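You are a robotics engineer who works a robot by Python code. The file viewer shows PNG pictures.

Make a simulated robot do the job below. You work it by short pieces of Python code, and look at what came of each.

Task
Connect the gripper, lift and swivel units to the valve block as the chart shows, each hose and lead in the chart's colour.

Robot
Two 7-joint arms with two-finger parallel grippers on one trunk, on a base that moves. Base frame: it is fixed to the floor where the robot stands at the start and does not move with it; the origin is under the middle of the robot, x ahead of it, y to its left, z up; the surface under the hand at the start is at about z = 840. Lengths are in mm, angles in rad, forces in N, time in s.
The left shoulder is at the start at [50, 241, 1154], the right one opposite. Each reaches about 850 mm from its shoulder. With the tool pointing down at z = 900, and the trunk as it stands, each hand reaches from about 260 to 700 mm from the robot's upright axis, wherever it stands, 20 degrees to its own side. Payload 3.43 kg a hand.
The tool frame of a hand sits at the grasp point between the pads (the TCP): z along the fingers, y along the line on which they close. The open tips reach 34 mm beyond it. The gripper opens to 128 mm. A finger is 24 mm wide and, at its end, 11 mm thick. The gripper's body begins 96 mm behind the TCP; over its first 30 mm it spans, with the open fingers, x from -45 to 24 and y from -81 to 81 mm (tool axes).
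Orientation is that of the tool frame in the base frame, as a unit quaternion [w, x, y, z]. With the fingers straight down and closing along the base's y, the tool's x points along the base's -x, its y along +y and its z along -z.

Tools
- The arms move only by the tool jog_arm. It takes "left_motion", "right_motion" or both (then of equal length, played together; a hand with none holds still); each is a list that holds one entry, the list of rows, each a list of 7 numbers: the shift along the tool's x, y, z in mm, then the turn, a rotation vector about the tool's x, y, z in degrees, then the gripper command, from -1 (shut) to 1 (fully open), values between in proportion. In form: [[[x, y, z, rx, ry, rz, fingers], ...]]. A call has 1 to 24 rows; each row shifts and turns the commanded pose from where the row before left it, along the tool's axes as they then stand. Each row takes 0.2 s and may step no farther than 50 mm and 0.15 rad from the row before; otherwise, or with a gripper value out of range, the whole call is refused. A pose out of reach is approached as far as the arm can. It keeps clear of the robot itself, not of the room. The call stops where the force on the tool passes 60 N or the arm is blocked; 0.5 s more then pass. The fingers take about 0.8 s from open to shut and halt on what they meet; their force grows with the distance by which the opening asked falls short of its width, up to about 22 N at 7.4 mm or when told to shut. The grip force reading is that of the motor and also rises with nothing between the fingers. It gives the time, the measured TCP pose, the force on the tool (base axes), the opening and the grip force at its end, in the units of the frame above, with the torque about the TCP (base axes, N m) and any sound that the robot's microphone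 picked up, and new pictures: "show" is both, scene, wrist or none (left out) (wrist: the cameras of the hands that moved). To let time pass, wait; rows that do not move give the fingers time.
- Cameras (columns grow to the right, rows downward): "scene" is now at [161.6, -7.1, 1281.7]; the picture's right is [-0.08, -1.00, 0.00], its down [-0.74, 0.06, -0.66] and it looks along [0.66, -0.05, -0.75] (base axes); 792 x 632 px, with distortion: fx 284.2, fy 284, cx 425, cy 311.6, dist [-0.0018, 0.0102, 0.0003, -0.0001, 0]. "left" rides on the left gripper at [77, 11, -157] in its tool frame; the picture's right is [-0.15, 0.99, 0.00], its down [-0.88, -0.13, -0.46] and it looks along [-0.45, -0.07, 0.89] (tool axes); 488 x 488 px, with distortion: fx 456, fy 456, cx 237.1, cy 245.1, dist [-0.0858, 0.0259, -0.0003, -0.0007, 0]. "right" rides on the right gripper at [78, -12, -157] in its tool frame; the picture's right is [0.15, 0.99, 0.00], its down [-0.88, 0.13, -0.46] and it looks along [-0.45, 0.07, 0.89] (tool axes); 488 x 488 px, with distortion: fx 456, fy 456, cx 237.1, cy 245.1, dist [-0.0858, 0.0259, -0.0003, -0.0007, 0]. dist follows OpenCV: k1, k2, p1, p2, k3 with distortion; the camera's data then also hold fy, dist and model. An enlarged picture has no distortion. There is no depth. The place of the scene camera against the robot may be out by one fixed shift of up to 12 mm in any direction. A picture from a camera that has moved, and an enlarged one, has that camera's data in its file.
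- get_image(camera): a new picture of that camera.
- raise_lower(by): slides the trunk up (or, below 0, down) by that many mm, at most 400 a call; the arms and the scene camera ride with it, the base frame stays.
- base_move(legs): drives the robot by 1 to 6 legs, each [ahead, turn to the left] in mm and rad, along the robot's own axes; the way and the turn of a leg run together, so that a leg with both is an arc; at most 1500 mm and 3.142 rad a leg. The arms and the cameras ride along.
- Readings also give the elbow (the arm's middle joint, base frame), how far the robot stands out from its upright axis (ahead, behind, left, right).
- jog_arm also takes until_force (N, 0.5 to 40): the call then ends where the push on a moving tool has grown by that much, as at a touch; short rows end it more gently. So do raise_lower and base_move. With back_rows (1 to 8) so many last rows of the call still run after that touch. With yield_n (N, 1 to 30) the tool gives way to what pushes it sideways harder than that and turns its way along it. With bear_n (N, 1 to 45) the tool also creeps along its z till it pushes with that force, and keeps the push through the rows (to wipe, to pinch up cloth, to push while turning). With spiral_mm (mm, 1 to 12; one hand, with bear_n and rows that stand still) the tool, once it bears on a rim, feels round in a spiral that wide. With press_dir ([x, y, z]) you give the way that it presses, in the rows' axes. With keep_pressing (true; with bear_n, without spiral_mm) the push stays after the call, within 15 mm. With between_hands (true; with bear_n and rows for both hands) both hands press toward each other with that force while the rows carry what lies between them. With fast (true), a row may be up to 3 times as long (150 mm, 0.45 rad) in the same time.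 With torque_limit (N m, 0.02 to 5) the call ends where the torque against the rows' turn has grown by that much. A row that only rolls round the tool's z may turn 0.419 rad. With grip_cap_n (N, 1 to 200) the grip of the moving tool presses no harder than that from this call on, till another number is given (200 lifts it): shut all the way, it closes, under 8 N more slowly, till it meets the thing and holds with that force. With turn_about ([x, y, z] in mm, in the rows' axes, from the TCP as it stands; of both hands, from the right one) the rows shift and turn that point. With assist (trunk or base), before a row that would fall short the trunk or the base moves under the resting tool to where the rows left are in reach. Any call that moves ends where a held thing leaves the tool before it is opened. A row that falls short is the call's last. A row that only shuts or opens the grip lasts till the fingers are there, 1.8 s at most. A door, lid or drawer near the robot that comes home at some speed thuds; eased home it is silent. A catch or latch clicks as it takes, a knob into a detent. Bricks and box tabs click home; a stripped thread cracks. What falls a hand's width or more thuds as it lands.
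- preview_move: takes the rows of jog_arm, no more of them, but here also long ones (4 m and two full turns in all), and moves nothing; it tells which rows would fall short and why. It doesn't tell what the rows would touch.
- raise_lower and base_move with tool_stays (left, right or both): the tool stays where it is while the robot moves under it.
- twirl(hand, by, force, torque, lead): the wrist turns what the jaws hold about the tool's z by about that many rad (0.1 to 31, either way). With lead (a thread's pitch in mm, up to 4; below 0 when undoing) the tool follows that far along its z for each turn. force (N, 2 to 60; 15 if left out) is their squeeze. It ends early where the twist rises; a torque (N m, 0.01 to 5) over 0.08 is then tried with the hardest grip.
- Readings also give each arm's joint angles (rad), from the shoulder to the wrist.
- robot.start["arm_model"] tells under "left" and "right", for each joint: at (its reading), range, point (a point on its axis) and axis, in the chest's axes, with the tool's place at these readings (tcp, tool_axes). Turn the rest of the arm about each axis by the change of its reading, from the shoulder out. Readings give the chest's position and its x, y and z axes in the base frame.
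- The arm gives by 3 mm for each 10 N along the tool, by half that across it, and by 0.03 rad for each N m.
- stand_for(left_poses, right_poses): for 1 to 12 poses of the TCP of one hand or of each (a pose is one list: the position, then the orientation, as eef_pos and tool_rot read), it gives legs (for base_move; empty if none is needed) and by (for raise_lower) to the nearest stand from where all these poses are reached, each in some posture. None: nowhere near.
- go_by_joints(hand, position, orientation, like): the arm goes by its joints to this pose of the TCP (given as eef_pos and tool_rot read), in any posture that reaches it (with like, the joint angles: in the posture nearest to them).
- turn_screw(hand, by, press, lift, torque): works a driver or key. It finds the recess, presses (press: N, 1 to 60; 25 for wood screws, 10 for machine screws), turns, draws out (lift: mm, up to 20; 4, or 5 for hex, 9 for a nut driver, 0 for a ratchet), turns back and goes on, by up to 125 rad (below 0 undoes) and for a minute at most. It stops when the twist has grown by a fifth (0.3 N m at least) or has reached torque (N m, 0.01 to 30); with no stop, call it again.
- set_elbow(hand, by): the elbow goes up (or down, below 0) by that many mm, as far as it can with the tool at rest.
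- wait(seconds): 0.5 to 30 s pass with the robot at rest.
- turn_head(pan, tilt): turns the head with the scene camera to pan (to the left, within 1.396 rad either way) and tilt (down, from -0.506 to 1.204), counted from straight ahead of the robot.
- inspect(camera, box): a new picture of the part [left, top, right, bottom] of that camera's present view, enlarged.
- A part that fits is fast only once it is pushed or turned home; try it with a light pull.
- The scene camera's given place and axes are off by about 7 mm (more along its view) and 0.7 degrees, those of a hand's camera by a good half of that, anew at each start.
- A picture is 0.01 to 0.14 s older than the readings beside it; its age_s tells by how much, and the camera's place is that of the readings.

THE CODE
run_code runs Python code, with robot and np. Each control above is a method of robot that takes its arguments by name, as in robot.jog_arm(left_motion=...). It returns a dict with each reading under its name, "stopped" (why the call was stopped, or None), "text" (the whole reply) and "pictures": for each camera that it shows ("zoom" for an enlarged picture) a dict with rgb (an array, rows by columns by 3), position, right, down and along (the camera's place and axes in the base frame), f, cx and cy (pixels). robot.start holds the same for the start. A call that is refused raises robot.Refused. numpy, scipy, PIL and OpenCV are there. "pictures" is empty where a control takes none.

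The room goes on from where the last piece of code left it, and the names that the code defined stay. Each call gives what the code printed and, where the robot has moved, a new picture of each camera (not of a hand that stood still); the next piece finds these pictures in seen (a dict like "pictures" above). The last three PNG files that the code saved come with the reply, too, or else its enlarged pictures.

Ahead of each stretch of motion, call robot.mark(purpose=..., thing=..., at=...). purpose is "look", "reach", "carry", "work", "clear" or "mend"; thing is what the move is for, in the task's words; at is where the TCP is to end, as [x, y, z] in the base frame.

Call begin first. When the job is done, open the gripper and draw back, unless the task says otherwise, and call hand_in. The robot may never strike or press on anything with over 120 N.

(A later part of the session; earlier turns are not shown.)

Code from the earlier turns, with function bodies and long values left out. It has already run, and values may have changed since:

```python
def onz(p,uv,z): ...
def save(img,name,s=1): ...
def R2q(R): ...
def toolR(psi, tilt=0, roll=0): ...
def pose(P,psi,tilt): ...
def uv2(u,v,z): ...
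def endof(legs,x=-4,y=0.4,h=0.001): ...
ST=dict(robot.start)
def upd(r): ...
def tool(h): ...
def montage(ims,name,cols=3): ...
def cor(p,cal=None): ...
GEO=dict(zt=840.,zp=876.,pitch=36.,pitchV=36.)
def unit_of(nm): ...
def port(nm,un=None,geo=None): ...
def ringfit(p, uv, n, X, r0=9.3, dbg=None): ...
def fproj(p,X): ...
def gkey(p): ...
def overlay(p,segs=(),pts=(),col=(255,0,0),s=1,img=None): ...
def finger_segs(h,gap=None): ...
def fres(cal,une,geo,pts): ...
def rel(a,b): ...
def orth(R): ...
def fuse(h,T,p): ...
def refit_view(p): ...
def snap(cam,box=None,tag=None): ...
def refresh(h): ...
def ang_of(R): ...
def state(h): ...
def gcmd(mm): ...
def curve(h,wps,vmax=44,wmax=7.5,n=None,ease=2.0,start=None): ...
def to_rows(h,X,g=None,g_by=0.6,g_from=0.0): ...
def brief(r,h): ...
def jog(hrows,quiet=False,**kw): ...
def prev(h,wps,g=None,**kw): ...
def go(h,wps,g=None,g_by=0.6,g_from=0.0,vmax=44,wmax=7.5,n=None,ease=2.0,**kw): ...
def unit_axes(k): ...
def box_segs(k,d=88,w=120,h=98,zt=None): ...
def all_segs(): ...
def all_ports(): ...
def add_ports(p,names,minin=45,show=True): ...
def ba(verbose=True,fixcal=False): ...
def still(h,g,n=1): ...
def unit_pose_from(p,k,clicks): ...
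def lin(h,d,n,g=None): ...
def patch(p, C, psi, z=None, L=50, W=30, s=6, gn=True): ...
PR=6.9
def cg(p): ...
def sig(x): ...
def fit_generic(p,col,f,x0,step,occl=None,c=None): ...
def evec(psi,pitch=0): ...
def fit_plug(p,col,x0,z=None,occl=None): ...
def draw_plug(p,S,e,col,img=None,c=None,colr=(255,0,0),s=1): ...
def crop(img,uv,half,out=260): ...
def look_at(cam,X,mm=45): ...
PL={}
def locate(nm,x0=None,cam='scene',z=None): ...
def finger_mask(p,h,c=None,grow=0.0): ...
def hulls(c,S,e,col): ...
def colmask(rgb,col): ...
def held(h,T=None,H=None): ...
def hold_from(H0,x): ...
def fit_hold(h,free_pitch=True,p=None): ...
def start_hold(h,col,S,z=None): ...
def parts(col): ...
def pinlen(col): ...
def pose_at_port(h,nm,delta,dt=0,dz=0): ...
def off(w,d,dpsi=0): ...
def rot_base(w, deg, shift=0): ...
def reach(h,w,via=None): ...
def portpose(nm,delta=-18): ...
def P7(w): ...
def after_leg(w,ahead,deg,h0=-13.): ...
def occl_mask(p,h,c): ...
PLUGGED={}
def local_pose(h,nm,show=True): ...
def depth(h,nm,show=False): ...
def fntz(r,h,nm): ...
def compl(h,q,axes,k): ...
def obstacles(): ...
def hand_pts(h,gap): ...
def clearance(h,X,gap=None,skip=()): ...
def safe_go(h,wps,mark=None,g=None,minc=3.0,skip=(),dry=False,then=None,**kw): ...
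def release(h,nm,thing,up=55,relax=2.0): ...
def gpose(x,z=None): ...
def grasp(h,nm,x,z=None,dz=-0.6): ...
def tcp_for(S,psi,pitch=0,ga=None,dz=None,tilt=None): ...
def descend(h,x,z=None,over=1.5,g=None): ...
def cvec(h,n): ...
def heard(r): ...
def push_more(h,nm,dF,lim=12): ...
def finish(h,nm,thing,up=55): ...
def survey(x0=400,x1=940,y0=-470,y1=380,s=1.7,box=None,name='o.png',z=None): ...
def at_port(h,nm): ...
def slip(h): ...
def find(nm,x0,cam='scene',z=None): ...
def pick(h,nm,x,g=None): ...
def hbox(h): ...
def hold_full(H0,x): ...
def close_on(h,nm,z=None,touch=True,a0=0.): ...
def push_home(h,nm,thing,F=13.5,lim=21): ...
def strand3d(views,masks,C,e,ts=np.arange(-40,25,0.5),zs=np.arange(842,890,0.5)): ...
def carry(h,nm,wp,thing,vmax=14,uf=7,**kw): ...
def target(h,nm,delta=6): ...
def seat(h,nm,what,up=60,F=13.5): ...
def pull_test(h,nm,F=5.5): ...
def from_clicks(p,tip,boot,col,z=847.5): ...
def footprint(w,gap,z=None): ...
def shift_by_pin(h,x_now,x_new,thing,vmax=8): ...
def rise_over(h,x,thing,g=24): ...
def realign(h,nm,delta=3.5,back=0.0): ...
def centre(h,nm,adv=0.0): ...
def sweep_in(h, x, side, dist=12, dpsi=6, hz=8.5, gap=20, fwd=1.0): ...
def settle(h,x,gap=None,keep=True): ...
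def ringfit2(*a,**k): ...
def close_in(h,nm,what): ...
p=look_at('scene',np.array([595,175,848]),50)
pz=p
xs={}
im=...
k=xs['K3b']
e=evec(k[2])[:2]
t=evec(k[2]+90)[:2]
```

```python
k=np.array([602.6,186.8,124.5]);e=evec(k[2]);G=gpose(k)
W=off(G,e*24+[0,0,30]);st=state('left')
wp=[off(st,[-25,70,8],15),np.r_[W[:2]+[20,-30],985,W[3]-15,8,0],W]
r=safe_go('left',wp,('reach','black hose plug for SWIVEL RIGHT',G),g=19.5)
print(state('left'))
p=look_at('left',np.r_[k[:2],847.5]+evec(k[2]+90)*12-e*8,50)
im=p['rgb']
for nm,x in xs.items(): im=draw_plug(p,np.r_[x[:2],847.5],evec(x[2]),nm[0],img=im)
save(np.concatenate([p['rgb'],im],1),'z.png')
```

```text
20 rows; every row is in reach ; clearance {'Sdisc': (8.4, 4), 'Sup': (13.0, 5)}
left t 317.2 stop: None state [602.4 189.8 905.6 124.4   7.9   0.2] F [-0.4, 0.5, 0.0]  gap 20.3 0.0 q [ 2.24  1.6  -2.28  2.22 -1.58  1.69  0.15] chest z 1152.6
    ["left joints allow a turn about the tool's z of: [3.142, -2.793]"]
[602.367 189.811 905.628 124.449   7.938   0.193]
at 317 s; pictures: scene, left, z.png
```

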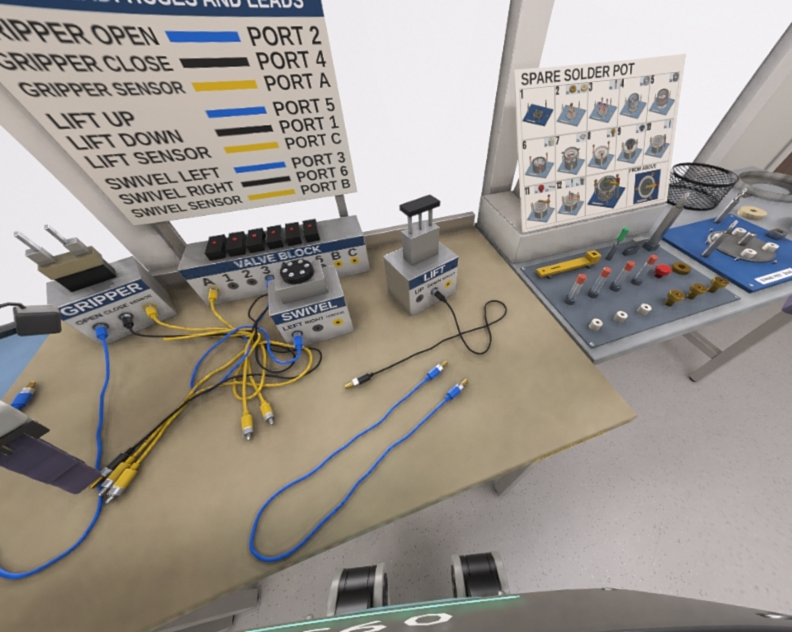

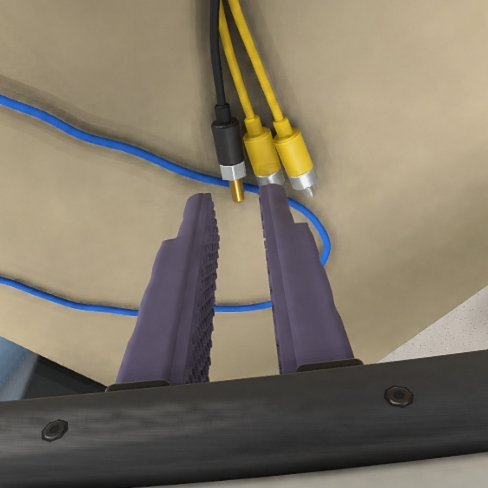

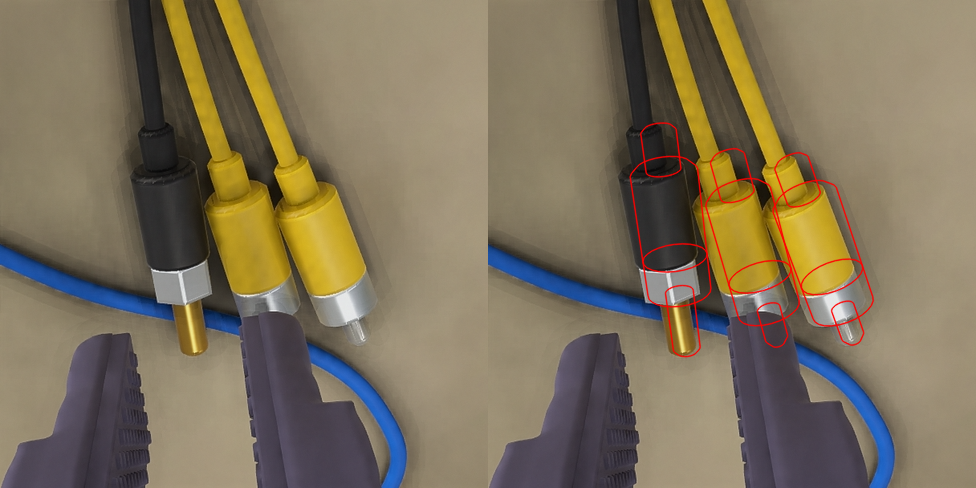

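```python
ph=p
k,f=fit_plug(ph,'K',k);print(k.round(1),f)
yb,f=fit_plug(ph,'Y',xs['Y2b']+[1,0.5,0]);print(yb.round(1),f)
ya=xs['Y2a']+np.r_[(k-np.array([602.6,186.8,124.5]))[:2],0];ya2,f=fit_plug(ph,'Y',ya+[-0.5,-0.5,2]);print(ya.round(1),ya2.round(1),f)
im=None
for nm,x in (('K',k),('Y',ya2),('Y',yb)): im=draw_plug(ph,np.r_[x[:2],847.5],evec(x[2]),nm,img=im)
e=evec(k[2]);t=evec(k[2]+90);G=gpose(k)
im2=overlay(ph,footprint(off(G,-e*1.5-t*1.0),18,z=843))
im2=overlay(ph,footprint(off(G,e*41-t*4.5),18,z=847),img=im2,col=(0,255,0))
save(np.concatenate([im,im2],1),'z.png')
for y in(ya2,yb):
    ey=evec(y[2])[:2];print([(round(float(((y[:2]+ey*a)-k[:2])@e[:2]),1),round(float(((y[:2]+ey*a)-k[:2])@t[:2]),1)) for a in(9,0,-27,-35)])
c=cg(ph)
for uv in[(0,252),(80,288),(150,308),(240,324),(320,356)]:
    q=onz(c,uv,842.6);print(round(float((q[:2]-k[:2])@e[:2]),1),round(float((q[:2]-k[:2])@t[:2]),1))
```

```text
[604.4 187.5 125.6] -292.79376220703125
[570.7 175.4 141. ] -359.2978210449219
[585.3 183.  132.7] [572.1 165.9 178.7] -356.1072998046875
[(6.6, 46.1), (1.2, 38.9), (-15.0, 17.3), (-19.8, 10.9)]
[(18.4, 36.8), (9.8, 34.4), (-16.3, 27.2), (-24.0, 25.1)]
-13.2 -37.4
-2.0 -22.4
5.4 -8.2
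12.8 10.9
24.2 27.9
at 317 s; pictures: z.png
```

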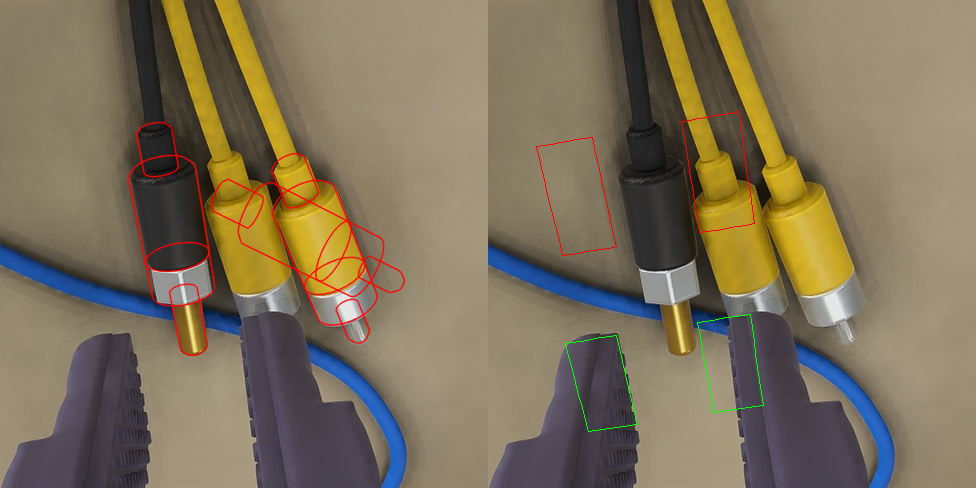

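```python
PL['K3b']=k
robot.mark(purpose='reach',thing='black hose plug for SWIVEL RIGHT',at=[float(v) for v in G[:3]])
X=np.array([off(G,e*34-t*3+[0,0,24]),off(G,e*40-t*4.6+[0,0,15]),off(G,e*40-t*4.8+[0,0,8.5]),off(G,e*39-t*4.6+[0,0,5.8]),off(G,e*35.5-t*2.6+[0,0,5.8]),off(G,e*32-t*1.3+[0,0,5.8]),off(G,e*27-t*1.3+[0,0,5.8]),off(G,e*21-t*1.5+[0,0,5.8]),off(G,e*15-t*2+[0,0,5.8]),off(G,e*9-t*2.5+[0,0,5.8]),off(G,e*3-t*2.5+[0,0,5.8]),off(G,-e*1-t*2.5+[0,0,5.5])])
r=jog({'left':to_rows('left',X,18.3,0.2)},show='none',until_force=6)
print((state('left')-G).round(1))
p=look_at('left',np.r_[k[:2],847.5]+t*12-e*20,50)
save(np.concatenate([p['rgb'],draw_plug(p,np.r_[k[:2],847.5],e,'K')],1),'z.png')
p=look_at('scene',np.array([600,165,848]),50);save(p['rgb'],'s.png')
```

```text
left t 320.7 stop: None state [618.4 170.5 881.4 125.6   8.2  -0.2] F [0.2, 0.5, 0.2]  gap 18.1 0.1 q [ 2.12  1.47 -2.27  2.15 -1.59  1.55  0.2 ] chest z 1150.1
    ["left joints allow a turn about the tool's z of: [3.142, -2.793]"]
[ 1.5  0.5  5.5 -0.   0.2 -0.2]
at 321 s; pictures: scene, left, z.png, s.png
```

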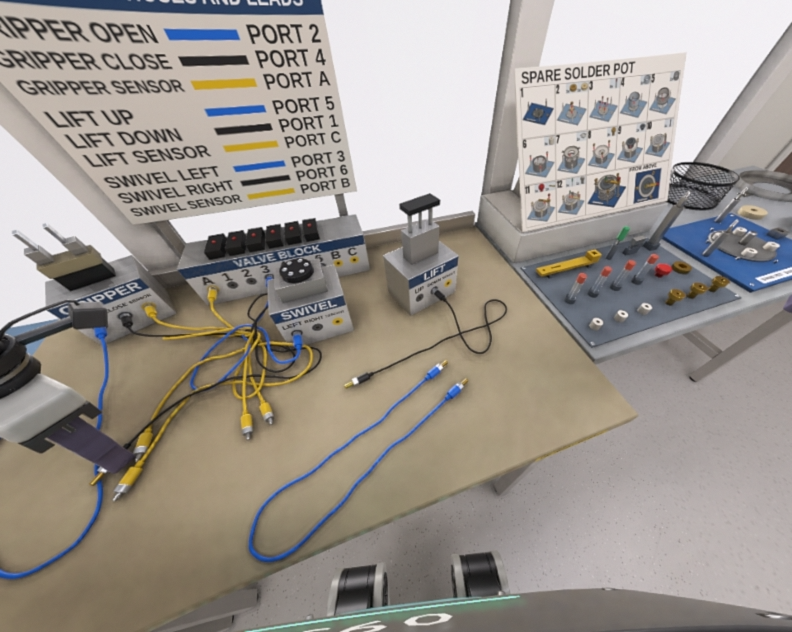

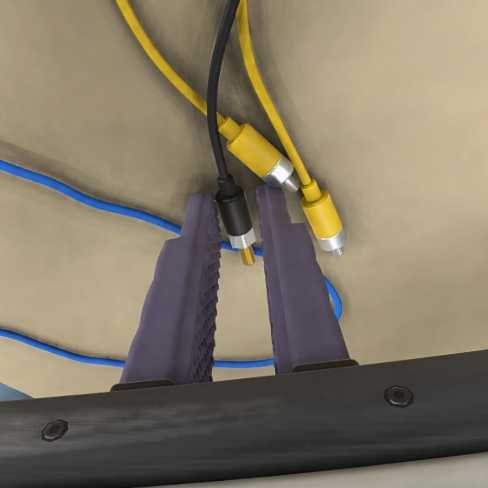

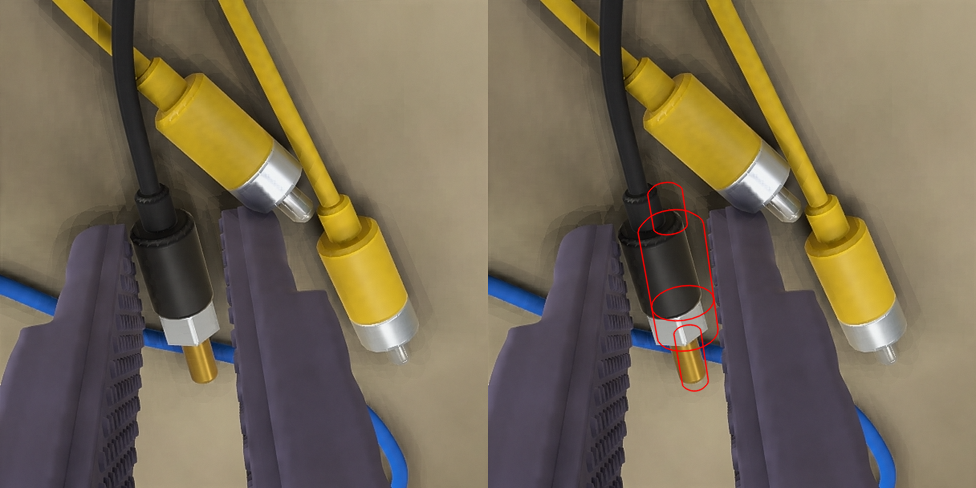

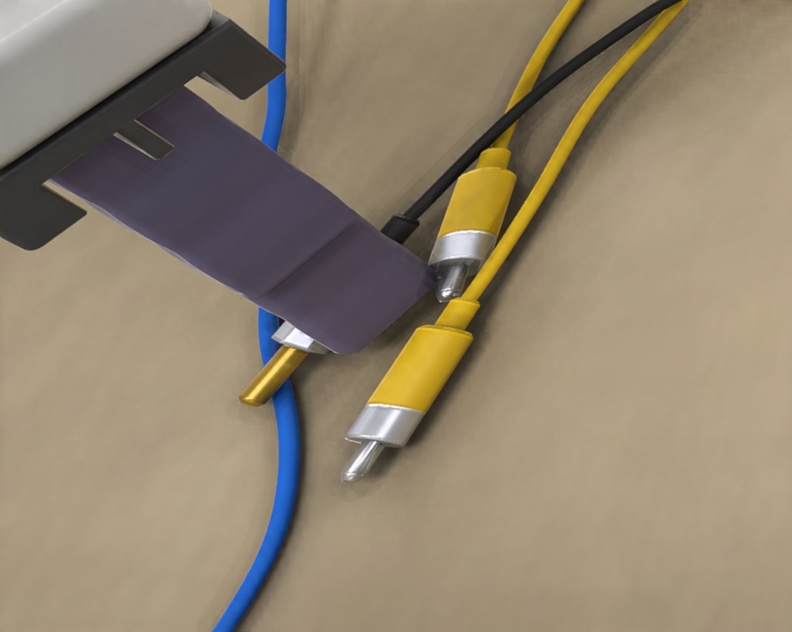

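```python
x,im=find('K3b',k+[1.5,1,3],'left')
tch=settle('left',x)
im2=close_on('left','K3b',touch=tch)
print(ST['left_finger_gap'])
save(montage([im,im2]),'z.png')
```

```text
K3b left [606.8 187.5 132.2] -258
left t 322.2 stop: None state [619.9 169.9 875.7 125.5   8.2  -0.3] F [0.2, 0.1, 1.5] [-0.32, 0.71, 1.52] gap 18.0 0.1 q [ 2.1   1.46 -2.28  2.14 -1.6   1.53  0.2 ] chest z 1150.1
    ["left joints allow a turn about the tool's z of: [3.142, -2.793]"]
 off [ 1.1  0.  -0.2 -0.  -0.  -0. ]
left t 322.8 stop: None state [619.5 169.7 875.8 125.5   8.2  -0.3] F [-0.7, -0.5, 3.5] [-0.41, 0.19, 2.58] gap 12.6 21.7 q [ 2.1   1.46 -2.28  2.14 -1.6   1.53  0.2 ] chest z 1150.1
    ["left joints allow a turn about the tool's z of: [3.142, -2.793]"]
hold S [-17.2  -0.2  31.2] x [-0.09 -0.22  0.  ]
12.6
Traceback (most recent call last):
  File "code108", line 5, in <module>
    save(montage([im,im2]),'z.png')
         ~~~~~~~^^^^^^^^^^
TypeError: montage() missing 1 required positional argument: 'name'
at 323 s; pictures: scene, left, 1002_zoom.png, 1007_zoom.png
```

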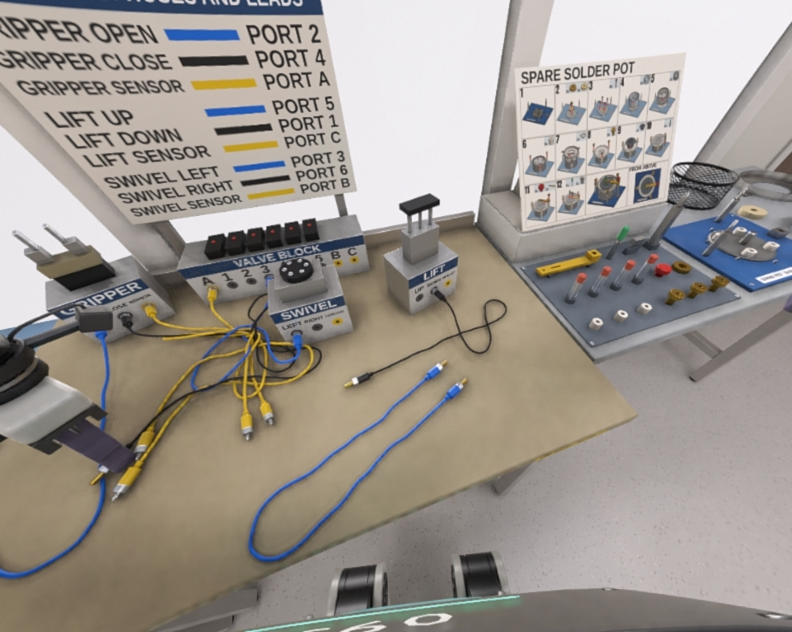

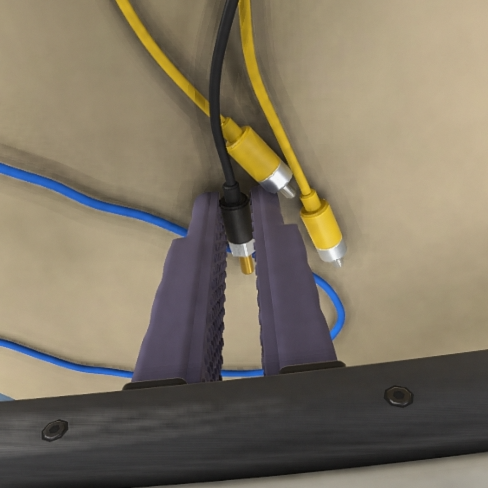

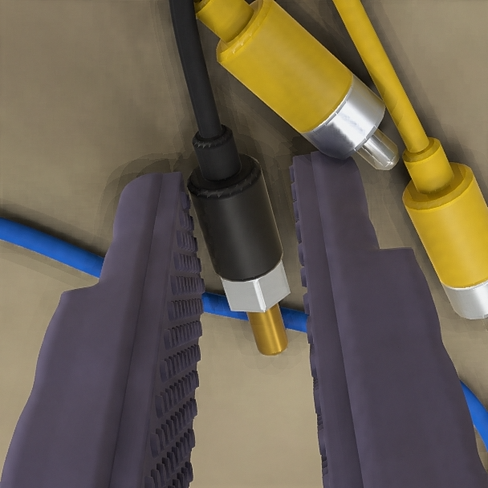

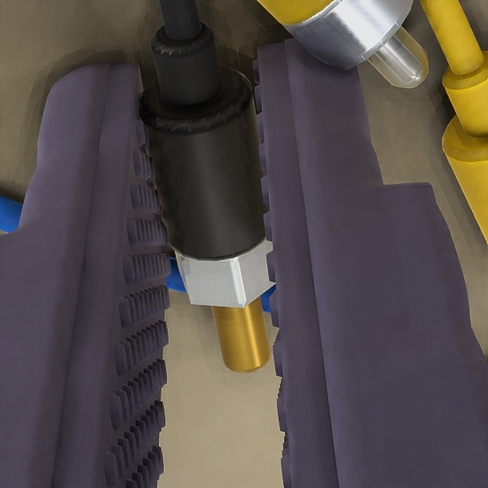

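```python
p=look_at('scene',np.array([650,-10,845]),75);save(p['rgb'],'z.png')
p=look_at('scene',np.array([730,-10,845]),75);save(p['rgb'],'z2.png')
```

```text
at 323 s; pictures: z.png, z2.png
```

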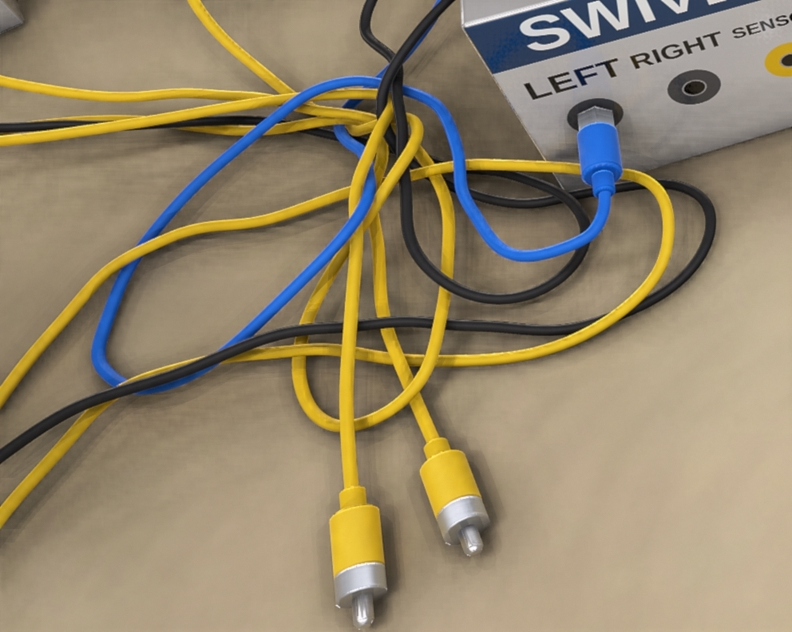

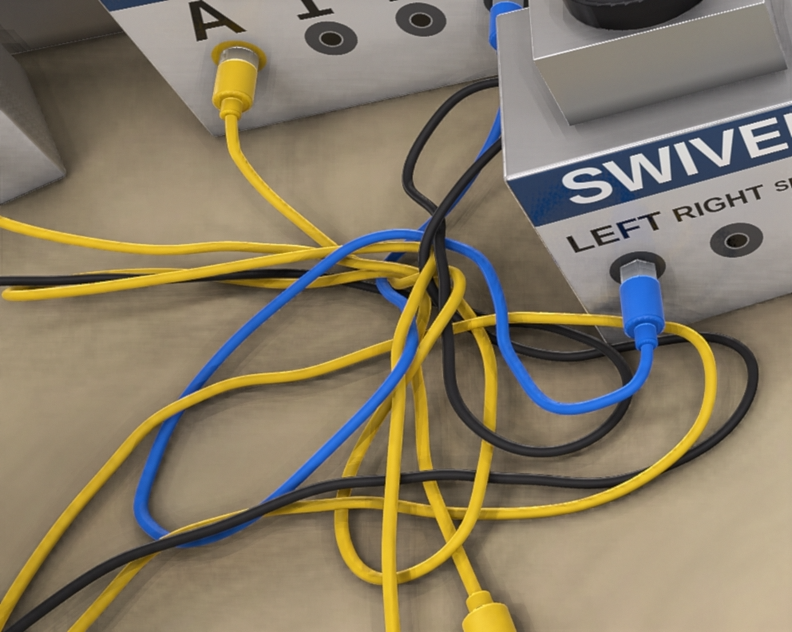

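```python
T,n,st=target('left','SR');print(T.round(1))
wp=[off(st,[-4,3,42],-2),np.r_[560,125,955,90,8,0],np.r_[520,0,975,35,8,0],np.r_[555,-112,935,-8,8,0],off(T,-n*22+[0,0,2]),T]
r=carry('left','SR',wp,'black hose plug to SWIVEL RIGHT',vmax=16)
```

```text
[ 623.  -125.2  909.8  -11.     8.2    0. ]
29 rows; every row is in reach ; clearance {'S': (6.0, 29), 'plugSL': (10.8, 29)}
left t 337.7 stop: None state [ 564.6 -108.   932.1   -5.3    8.1    0. ] F [-0.8, 0.1, 0.2]  gap 12.7 22.1 q [ 1.9   0.6  -1.88  2.09 -1.53  1.38 -1.28] chest z 1150.5
    ["left joints allow a turn about the tool's z of: [1.571, -4.538]"]
left t 340.9 stop: None state [ 621.3 -124.5  910.5  -11.4    8.4   -0.1] F [0.6, 0.3, 0.2]  gap 12.7 22.1 q [ 1.83  0.6  -1.9   1.9  -1.58  1.33 -1.56] chest z 1150.5
    ["left joints allow a turn about the tool's z of: [1.396, -4.538]"]
rings [('SR', [-0.33, 1.16], 56)] corr ntz [-0.43  0.29 -0.38] cost 0.2 
 tip-port (n,t,z) [-8.24  0.45  2.58] axis t,z deg [-0.31  0.13]
 slip [(0.11, 0.33, 0.82), (-0.22, 0.0, 0.95)] err [-7.24  0.45  1.78]
at 341 s; pictures: scene, left, a.png
```

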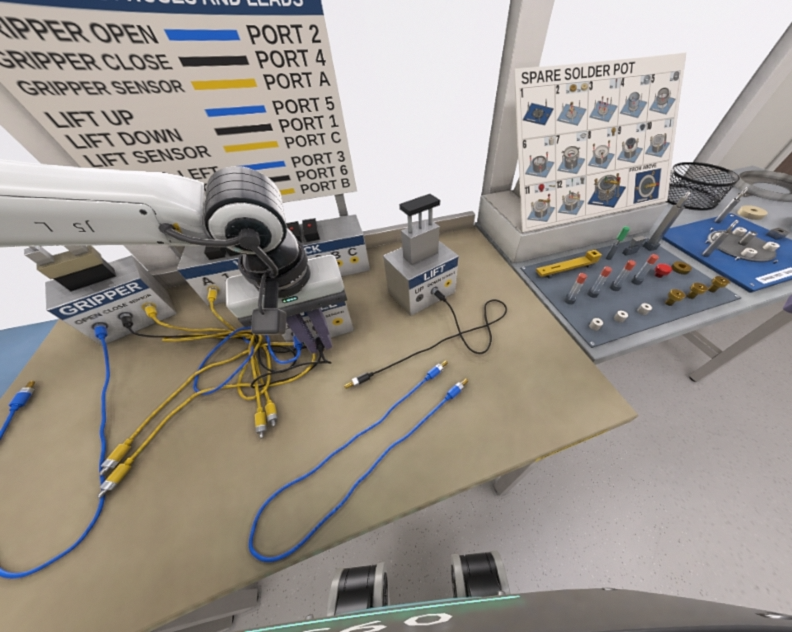

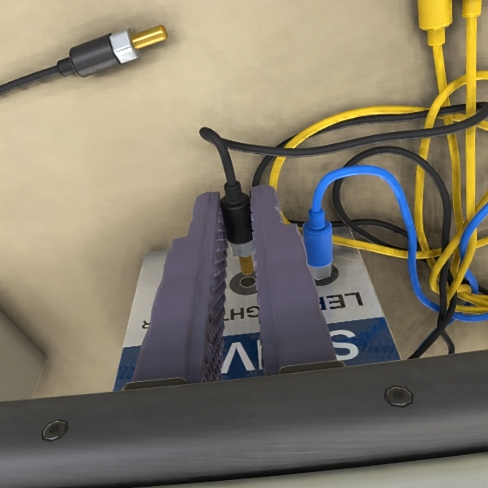

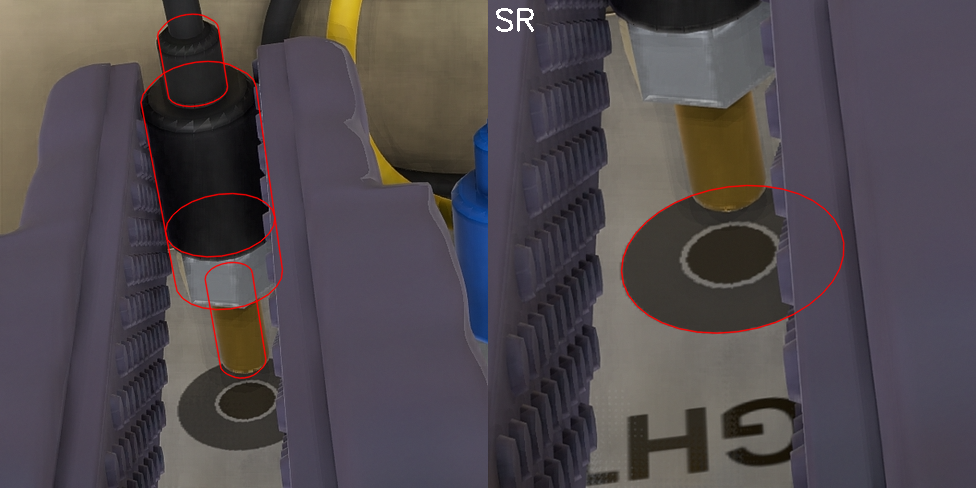

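```python
close_in('left','SR','black hose plug')
ok=seat('left','SR','black hose plug',up=60)
print(ok,PLUGGED)
survey()
```

```text
left t 341.5 stop: None state [ 624.5 -126.   909.1  -11.4    8.3   -0. ] F [0.4, 0.3, -0.2]  gap 12.7 22.0 q [ 1.82  0.6  -1.9   1.88 -1.58  1.33 -1.58] chest z 1150.5
    ["left joints allow a turn about the tool's z of: [1.396, -4.538]"]
rings [('SR', [-0.41, 0.26], 54)] corr ntz [-0.09  0.32 -0.09] cost 0.1 
 tip-port (n,t,z) [-4.39 -0.33  1.55] axis t,z deg [-0.37  0.11]
 slip [(0.0, 0.33, 0.81), (0.11, 0.0, 0.96)] err [-3.39 -0.33  0.75]
left t 343.8 stop: None state [ 644.6 -129.4  907.7  -11.6    7.2    0.1] F [-17.4, 5.0, 4.7] [-17.52, 4.7, 3.75] gap 12.7 22.1 q [ 1.81  0.58 -1.91  1.79 -1.54  1.32 -1.67] chest z 1150.5
    ["left joints allow a turn about the tool's z of: [1.222, -4.538]", 'heard: snap']
 F ntz [-18.1   1.3   3.8] tip [15.19 -0.2  -0.69] slip [(0.11, -0.22, 0.78), (0.22, -0.33, 0.93)]
left t 344.9 stop: None state [ 642.8 -129.8  906.4  -11.2    8.9   -0.1] F [5.5, -1.5, 0.5] [4.98, -1.32, -0.18] gap 12.7 22.1 q [ 1.82  0.59 -1.92  1.83 -1.58  1.31 -1.62] chest z 1150.4
    ["left joints allow a turn about the tool's z of: [1.222, -4.538]"]
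 pull F ntz [ 5.1 -0.3 -0.2] tip [15.24 -0.05 -0.49] slip [(0.11, -0.33, 0.79), (0.56, -0.44, 0.92)] HOLDS
left t 346.6 stop: None state [ 635.8 -127.4  965.9  -11.3    8.3   -0.4] F [0.4, -1.0, 0.3]  gap 27.8 0.1 q [ 1.91  0.61 -1.83  1.84 -1.46  1.42 -1.65] chest z 1150.4
    ["left joints allow a turn about the tool's z of: [1.222, -4.887]"]
True {'LD': 'K', 'A': 'Y', 'SL': 'B', 'GS': 'Y', '3': 'B', 'GC': 'K', 'GO': 'B', '4': 'K', '6': 'K', 'SR': 'K'}
at 347 s; pictures: scene, left, a.png, o.png
```

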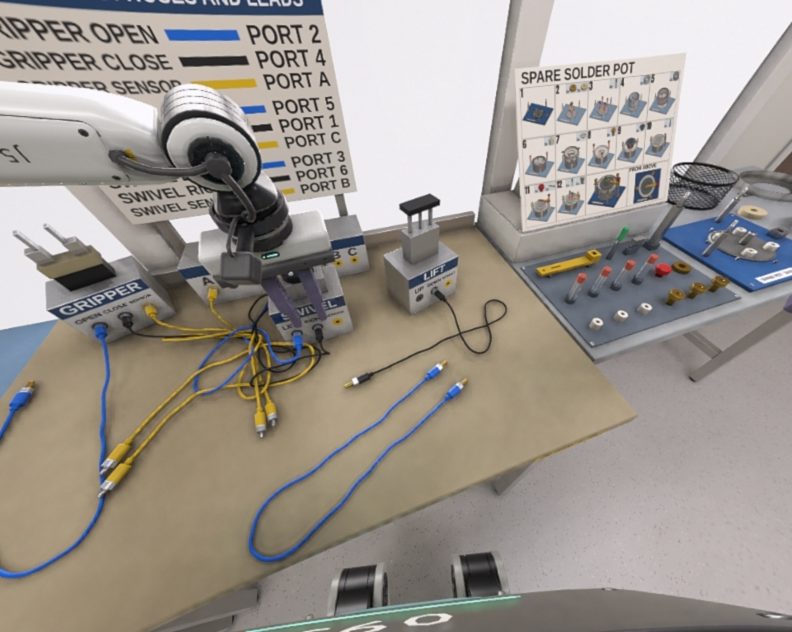

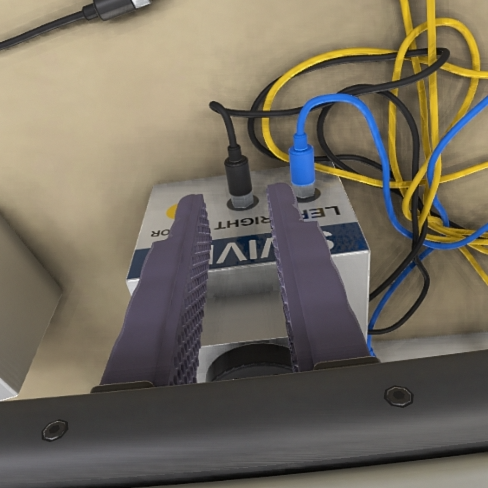

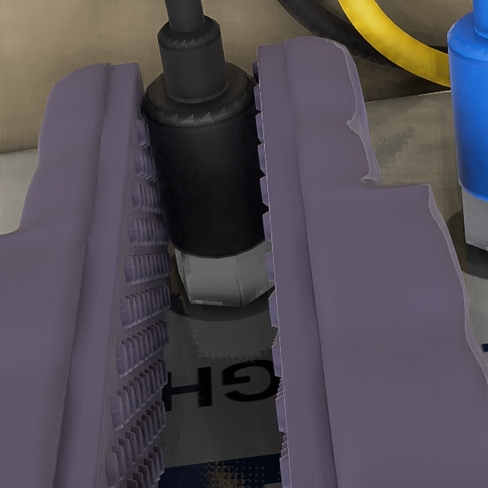

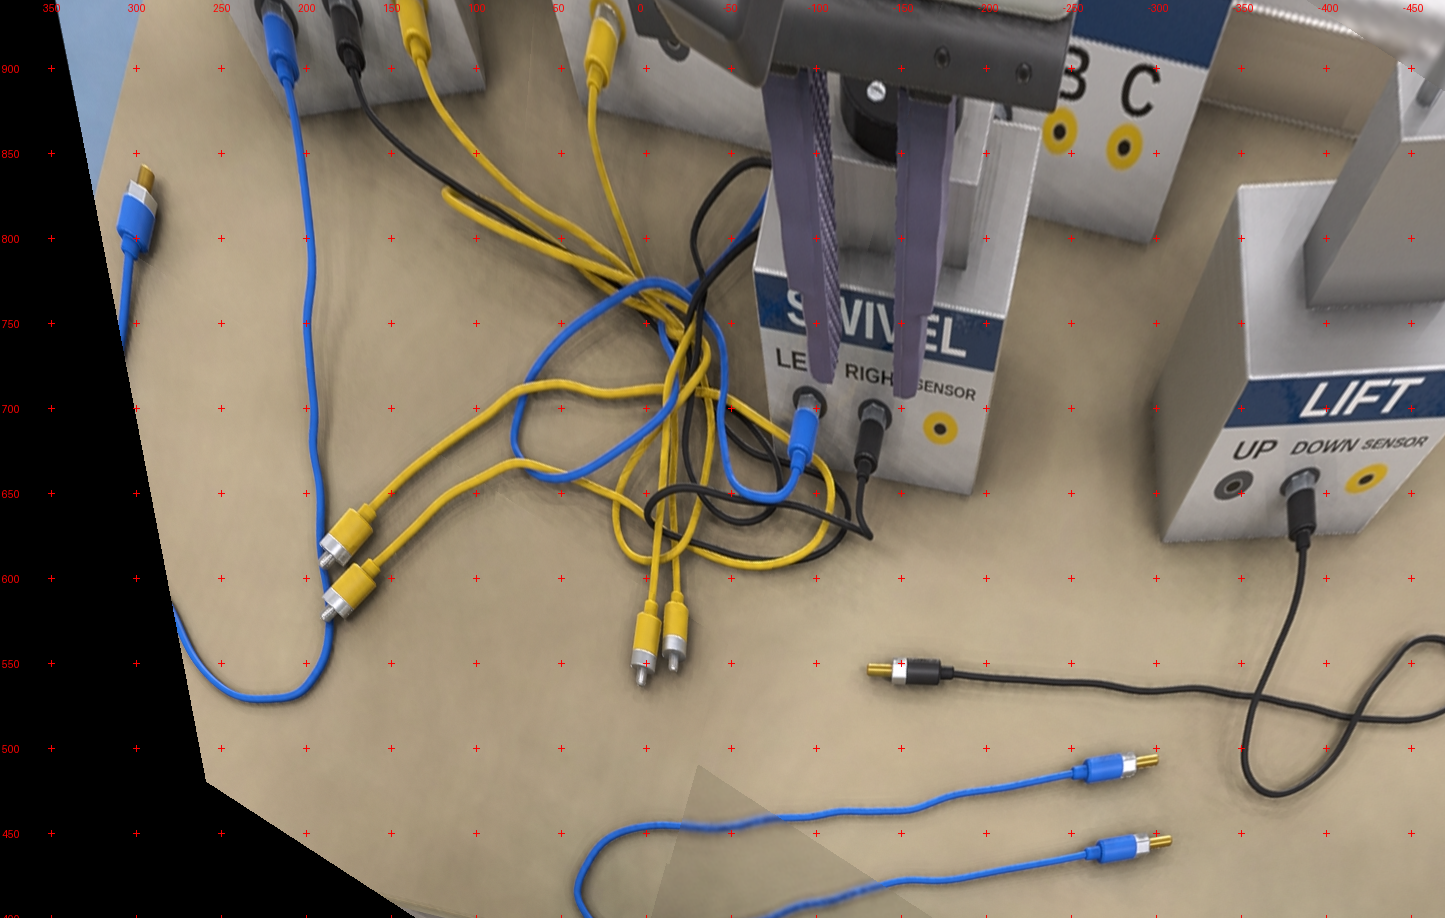

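```python
p=look_at('scene',np.array([650,-10,845]),75);save(p['rgb'],'z.png')
p=look_at('scene',np.array([720,-10,845]),50);save(p['rgb'],'z2.png')
xa,ia=find('Y2a',np.array([616,184,137.]));xb,ib=find('Y2b',np.array([585,182,136.]))
montage([ia,ib],'m.png')
```

```text
Y2a scene [611.5 183.1 138.9] -1025
Y2b scene [580.4 181.9 136.6] -1112
at 347 s; pictures: z.png, z2.png, m.png
```

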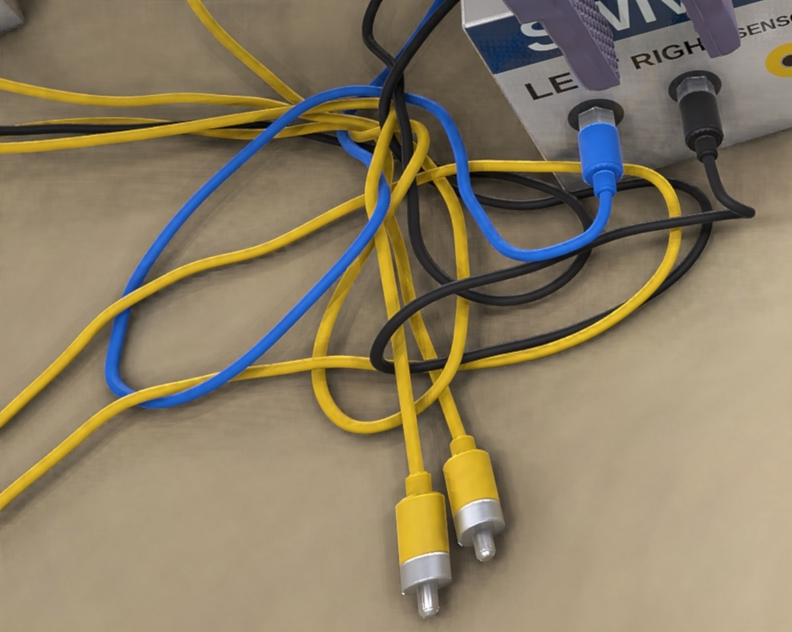

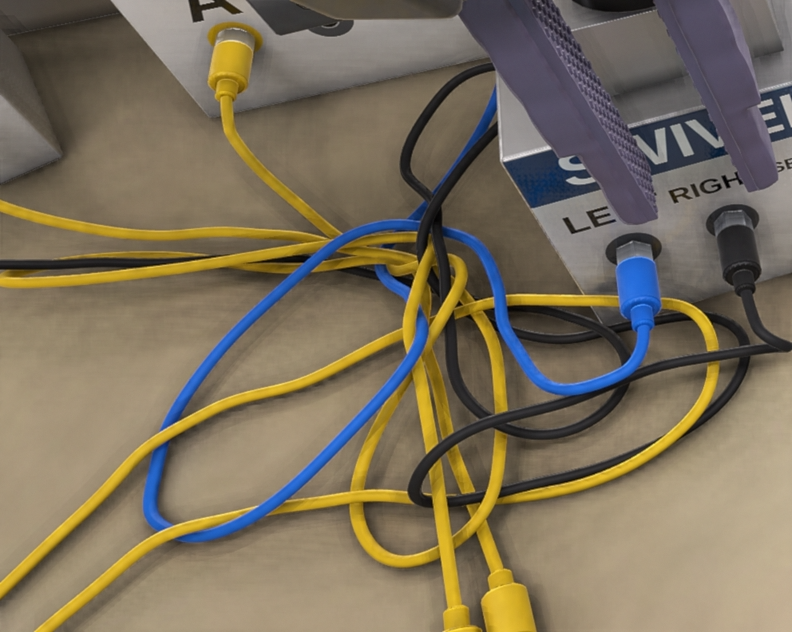

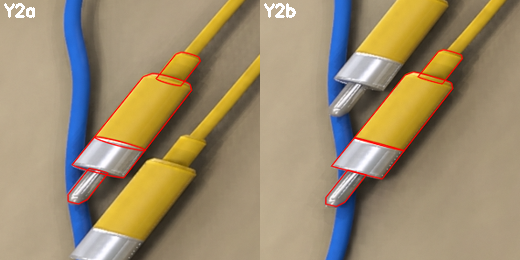

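```python
def prev(h,wps,n=22):
    X=curve(h,wps,n=n);return robot.preview_move(**{h+'_motion':[to_rows(h,X)]})['text']
for nm in['LS','LU']:
    w=portpose(nm);print(nm,'L',prev('left',[np.r_[540,-200,930,0,8,0],off(w,[-50,0,10]),w]))
    print(nm,'R',prev('right',[off(w,[-80,0,80]),off(w,[-30,0,10]),w]))
for x in([490.6,-284.5,-80.6],[443.5,-292.2,-80.7]):
    w=gpose(np.array(x));print('B3 L',prev('left',[off(w,[0,0,80]),w]));print('B3 R',prev('right',[off(w,[0,0,80]),w]))
for nm in['C','5','B']:
    w=portpose(nm);print(nm,'R',prev('right',[off(w,[-80,0,120]),off(w,[0,0,60]),w]))
w=gpose(np.array([556,-16,-180.]));print('Y3 R',prev('right',[off(w,[0,0,80]),w]))
print(ST['left_elbow'] if 'left_elbow' in ST else [k for k in ST])
```

```text
LS L left hand would fall short: row 19, 20, 21, 22 (row 19: the arm would meet the robot's body; short by 10.0 mm and 0.0 rad; no clear posture reaches the last pose from here; it does with the base 100.0 mm ahead and 0.0 to the left; it does with the tool turned by [-0.262, -0.017, -0.035] rad about the base axes; with assist the robot looks for a place from which the rows are in reach)
LS R every row is in reach
LU L every row is in reach
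LU R every row is in reach
B3 L every row is in reach
B3 R every row is in reach
B3 L every row is in reach
B3 R every row is in reach
C R right hand would fall short: row 18, 19, 20, 21 (row 18: the arm would meet the robot's body; short by 19.0 mm and 0.035 rad; no clear posture reaches the last pose from here; it does with the base 300.0 mm ahead and 0.0 to the left and the trunk moved by -150.0; with assist the robot looks for a place from which the rows are in reach)
5 R right hand would fall short: row 17, 18, 19, 20, 21 (row 17: the arm would meet the robot's body; short by 24.0 mm and 0.035 rad; no clear posture reaches the last pose from here; with assist the robot looks for a place from which the rows are in reach)
B R right hand would fall short: row 18, 19, 20, 21 (row 18: the arm would meet the robot's body; short by 30.0 mm and 0.035 rad; no clear posture reaches the last pose from here; it does with the base 300.0 mm ahead and 0.0 to the left and the trunk moved by -150.0; with assist the robot looks for a place from which the rows are in reach)
Y3 R right hand would fall short: row 16, 17, 18, 19, 20, 21, 22 (row 16: the arm would meet the other arm; short by 4.0 mm and 0.017 rad; no clear posture reaches the last pose from here; with assist the robot looks for a place from which the rows are in reach)
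[610.5, 184.1, 1234.9]
at 347 s; pictures: scene
```

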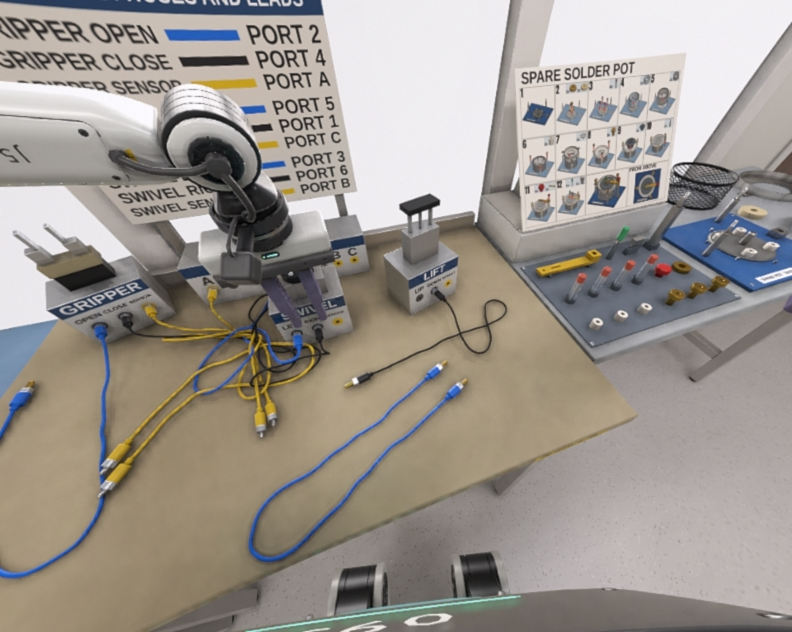

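```python
xa,ia=find('B3a',np.array([490.6,-284.5,-80.6]));xb,ib=find('B3b',np.array([443.5,-292.2,-80.7]))
G=gpose(xa);st=state('left');W=off(G,[0,0,28])
r=safe_go('left',[off(st,[-45,-15,5],-8),off(W,[15,15,45],8),W],('reach','blue hose plug for port 5',G),g=25)
x,im=find('B3a',xa,'left');montage([ia,ib,im],'m.png')
```

```text
B3a scene [ 489.4 -284.6  -80.6] -395
B3b scene [ 442.2 -292.2  -80.7] -430
11 rows; every row is in reach ; clearance {'S': (16.6, 1)}
left t 349.2 stop: None state [ 485.7 -262.   904.   -80.6    7.3   -0. ] F [1.4, 0.7, 0.3]  gap 25.7 0.1 q [ 1.72  0.16 -1.77  1.74 -1.54  1.27 -2.48] chest z 1152.7
    ["left joints allow a turn about the tool's z of: [0.524, -5.934]"]
B3a left [ 491.2 -285.   -80.9] -388
at 349 s; pictures: scene, left, m.png
```

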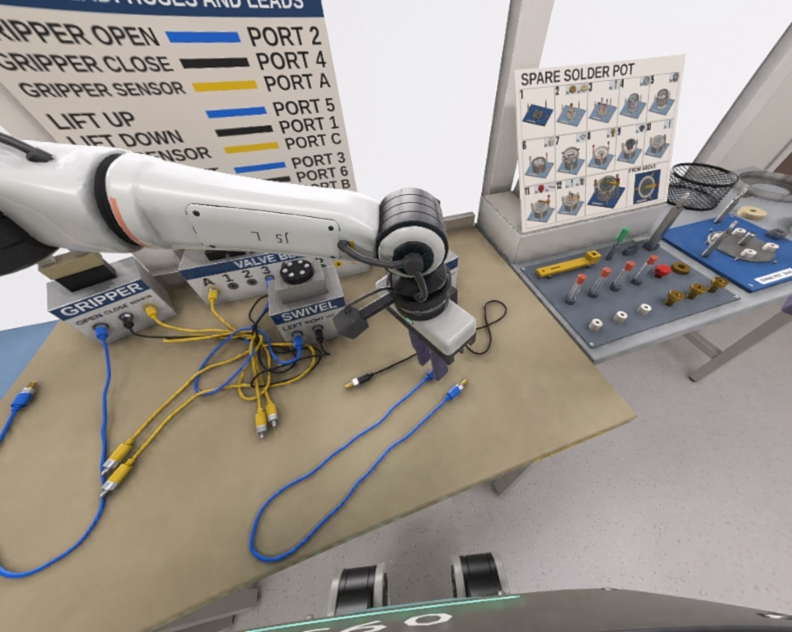

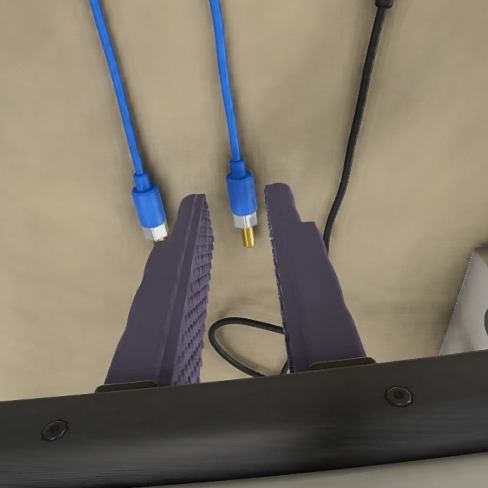

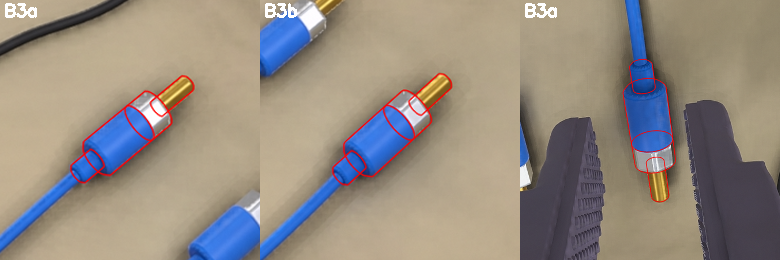

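```python
im=pick('left','B3a',x)
T,n,st=target('left','5');print(T.round(1))
wp=[off(st,[3,-22,40],5),np.r_[535,-350,945,-45,8,0],np.r_[650,-255,975,-10,8,0],np.r_[770,-245,975,-14,8,0],off(T,-n*2+[0,-25,50]),off(T,-n*4+[0,-2,30]),off(T,-n*4+[0,0,2]),T]
try: X=safe_go('left',wp,dry=True,vmax=26,then=off(T,n*24))
except Exception as e: print(e)
print(BOX if 'BOX' in globals() else '')
save(im,'z.png')
```

```text
left t 350.9 stop: None state [ 486.5 -264.1  875.4  -81.     8.2    0. ] F [-0.5, 1.0, 3.2] [0.33, 0.93, 2.67] gap 25.6 0.0 q [ 1.67  0.16 -1.81  1.74 -1.6   1.22 -2.48] chest z 1152.8
    ["left joints allow a turn about the tool's z of: [0.524, -5.411]"]
 off [-1.3 -0.4  1.  -0.1  0.2  0. ]
left t 351.7 stop: None state [ 486.3 -264.4  875.5  -81.     8.3    0. ] F [-0.5, -0.7, 2.5] [-0.14, 0.42, 2.86] gap 12.6 21.9 q [ 1.67  0.16 -1.81  1.74 -1.6   1.22 -2.48] chest z 1152.7
    ["left joints allow a turn about the tool's z of: [0.524, -5.411]"]
hold S [-17.4  -0.   31.3] x [ 0.04 -0.04  0.  ]
[ 794.4 -153.4  909.4  -13.8    8.3    0. ]
21 rows; every row is in reach ; clearance {'L': (-5.5, 9), 'V': (3.7, 18), 'plug6': (10.6, 21), 'plug4': (11.0, 21), 'S': (14.1, 15), 'Vsol': (18.2, 18), 'Lup': (18.8, 9), 'Sdisc': (25.6, 21)}
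path not clear
at 352 s; pictures: scene, left, z.png
```

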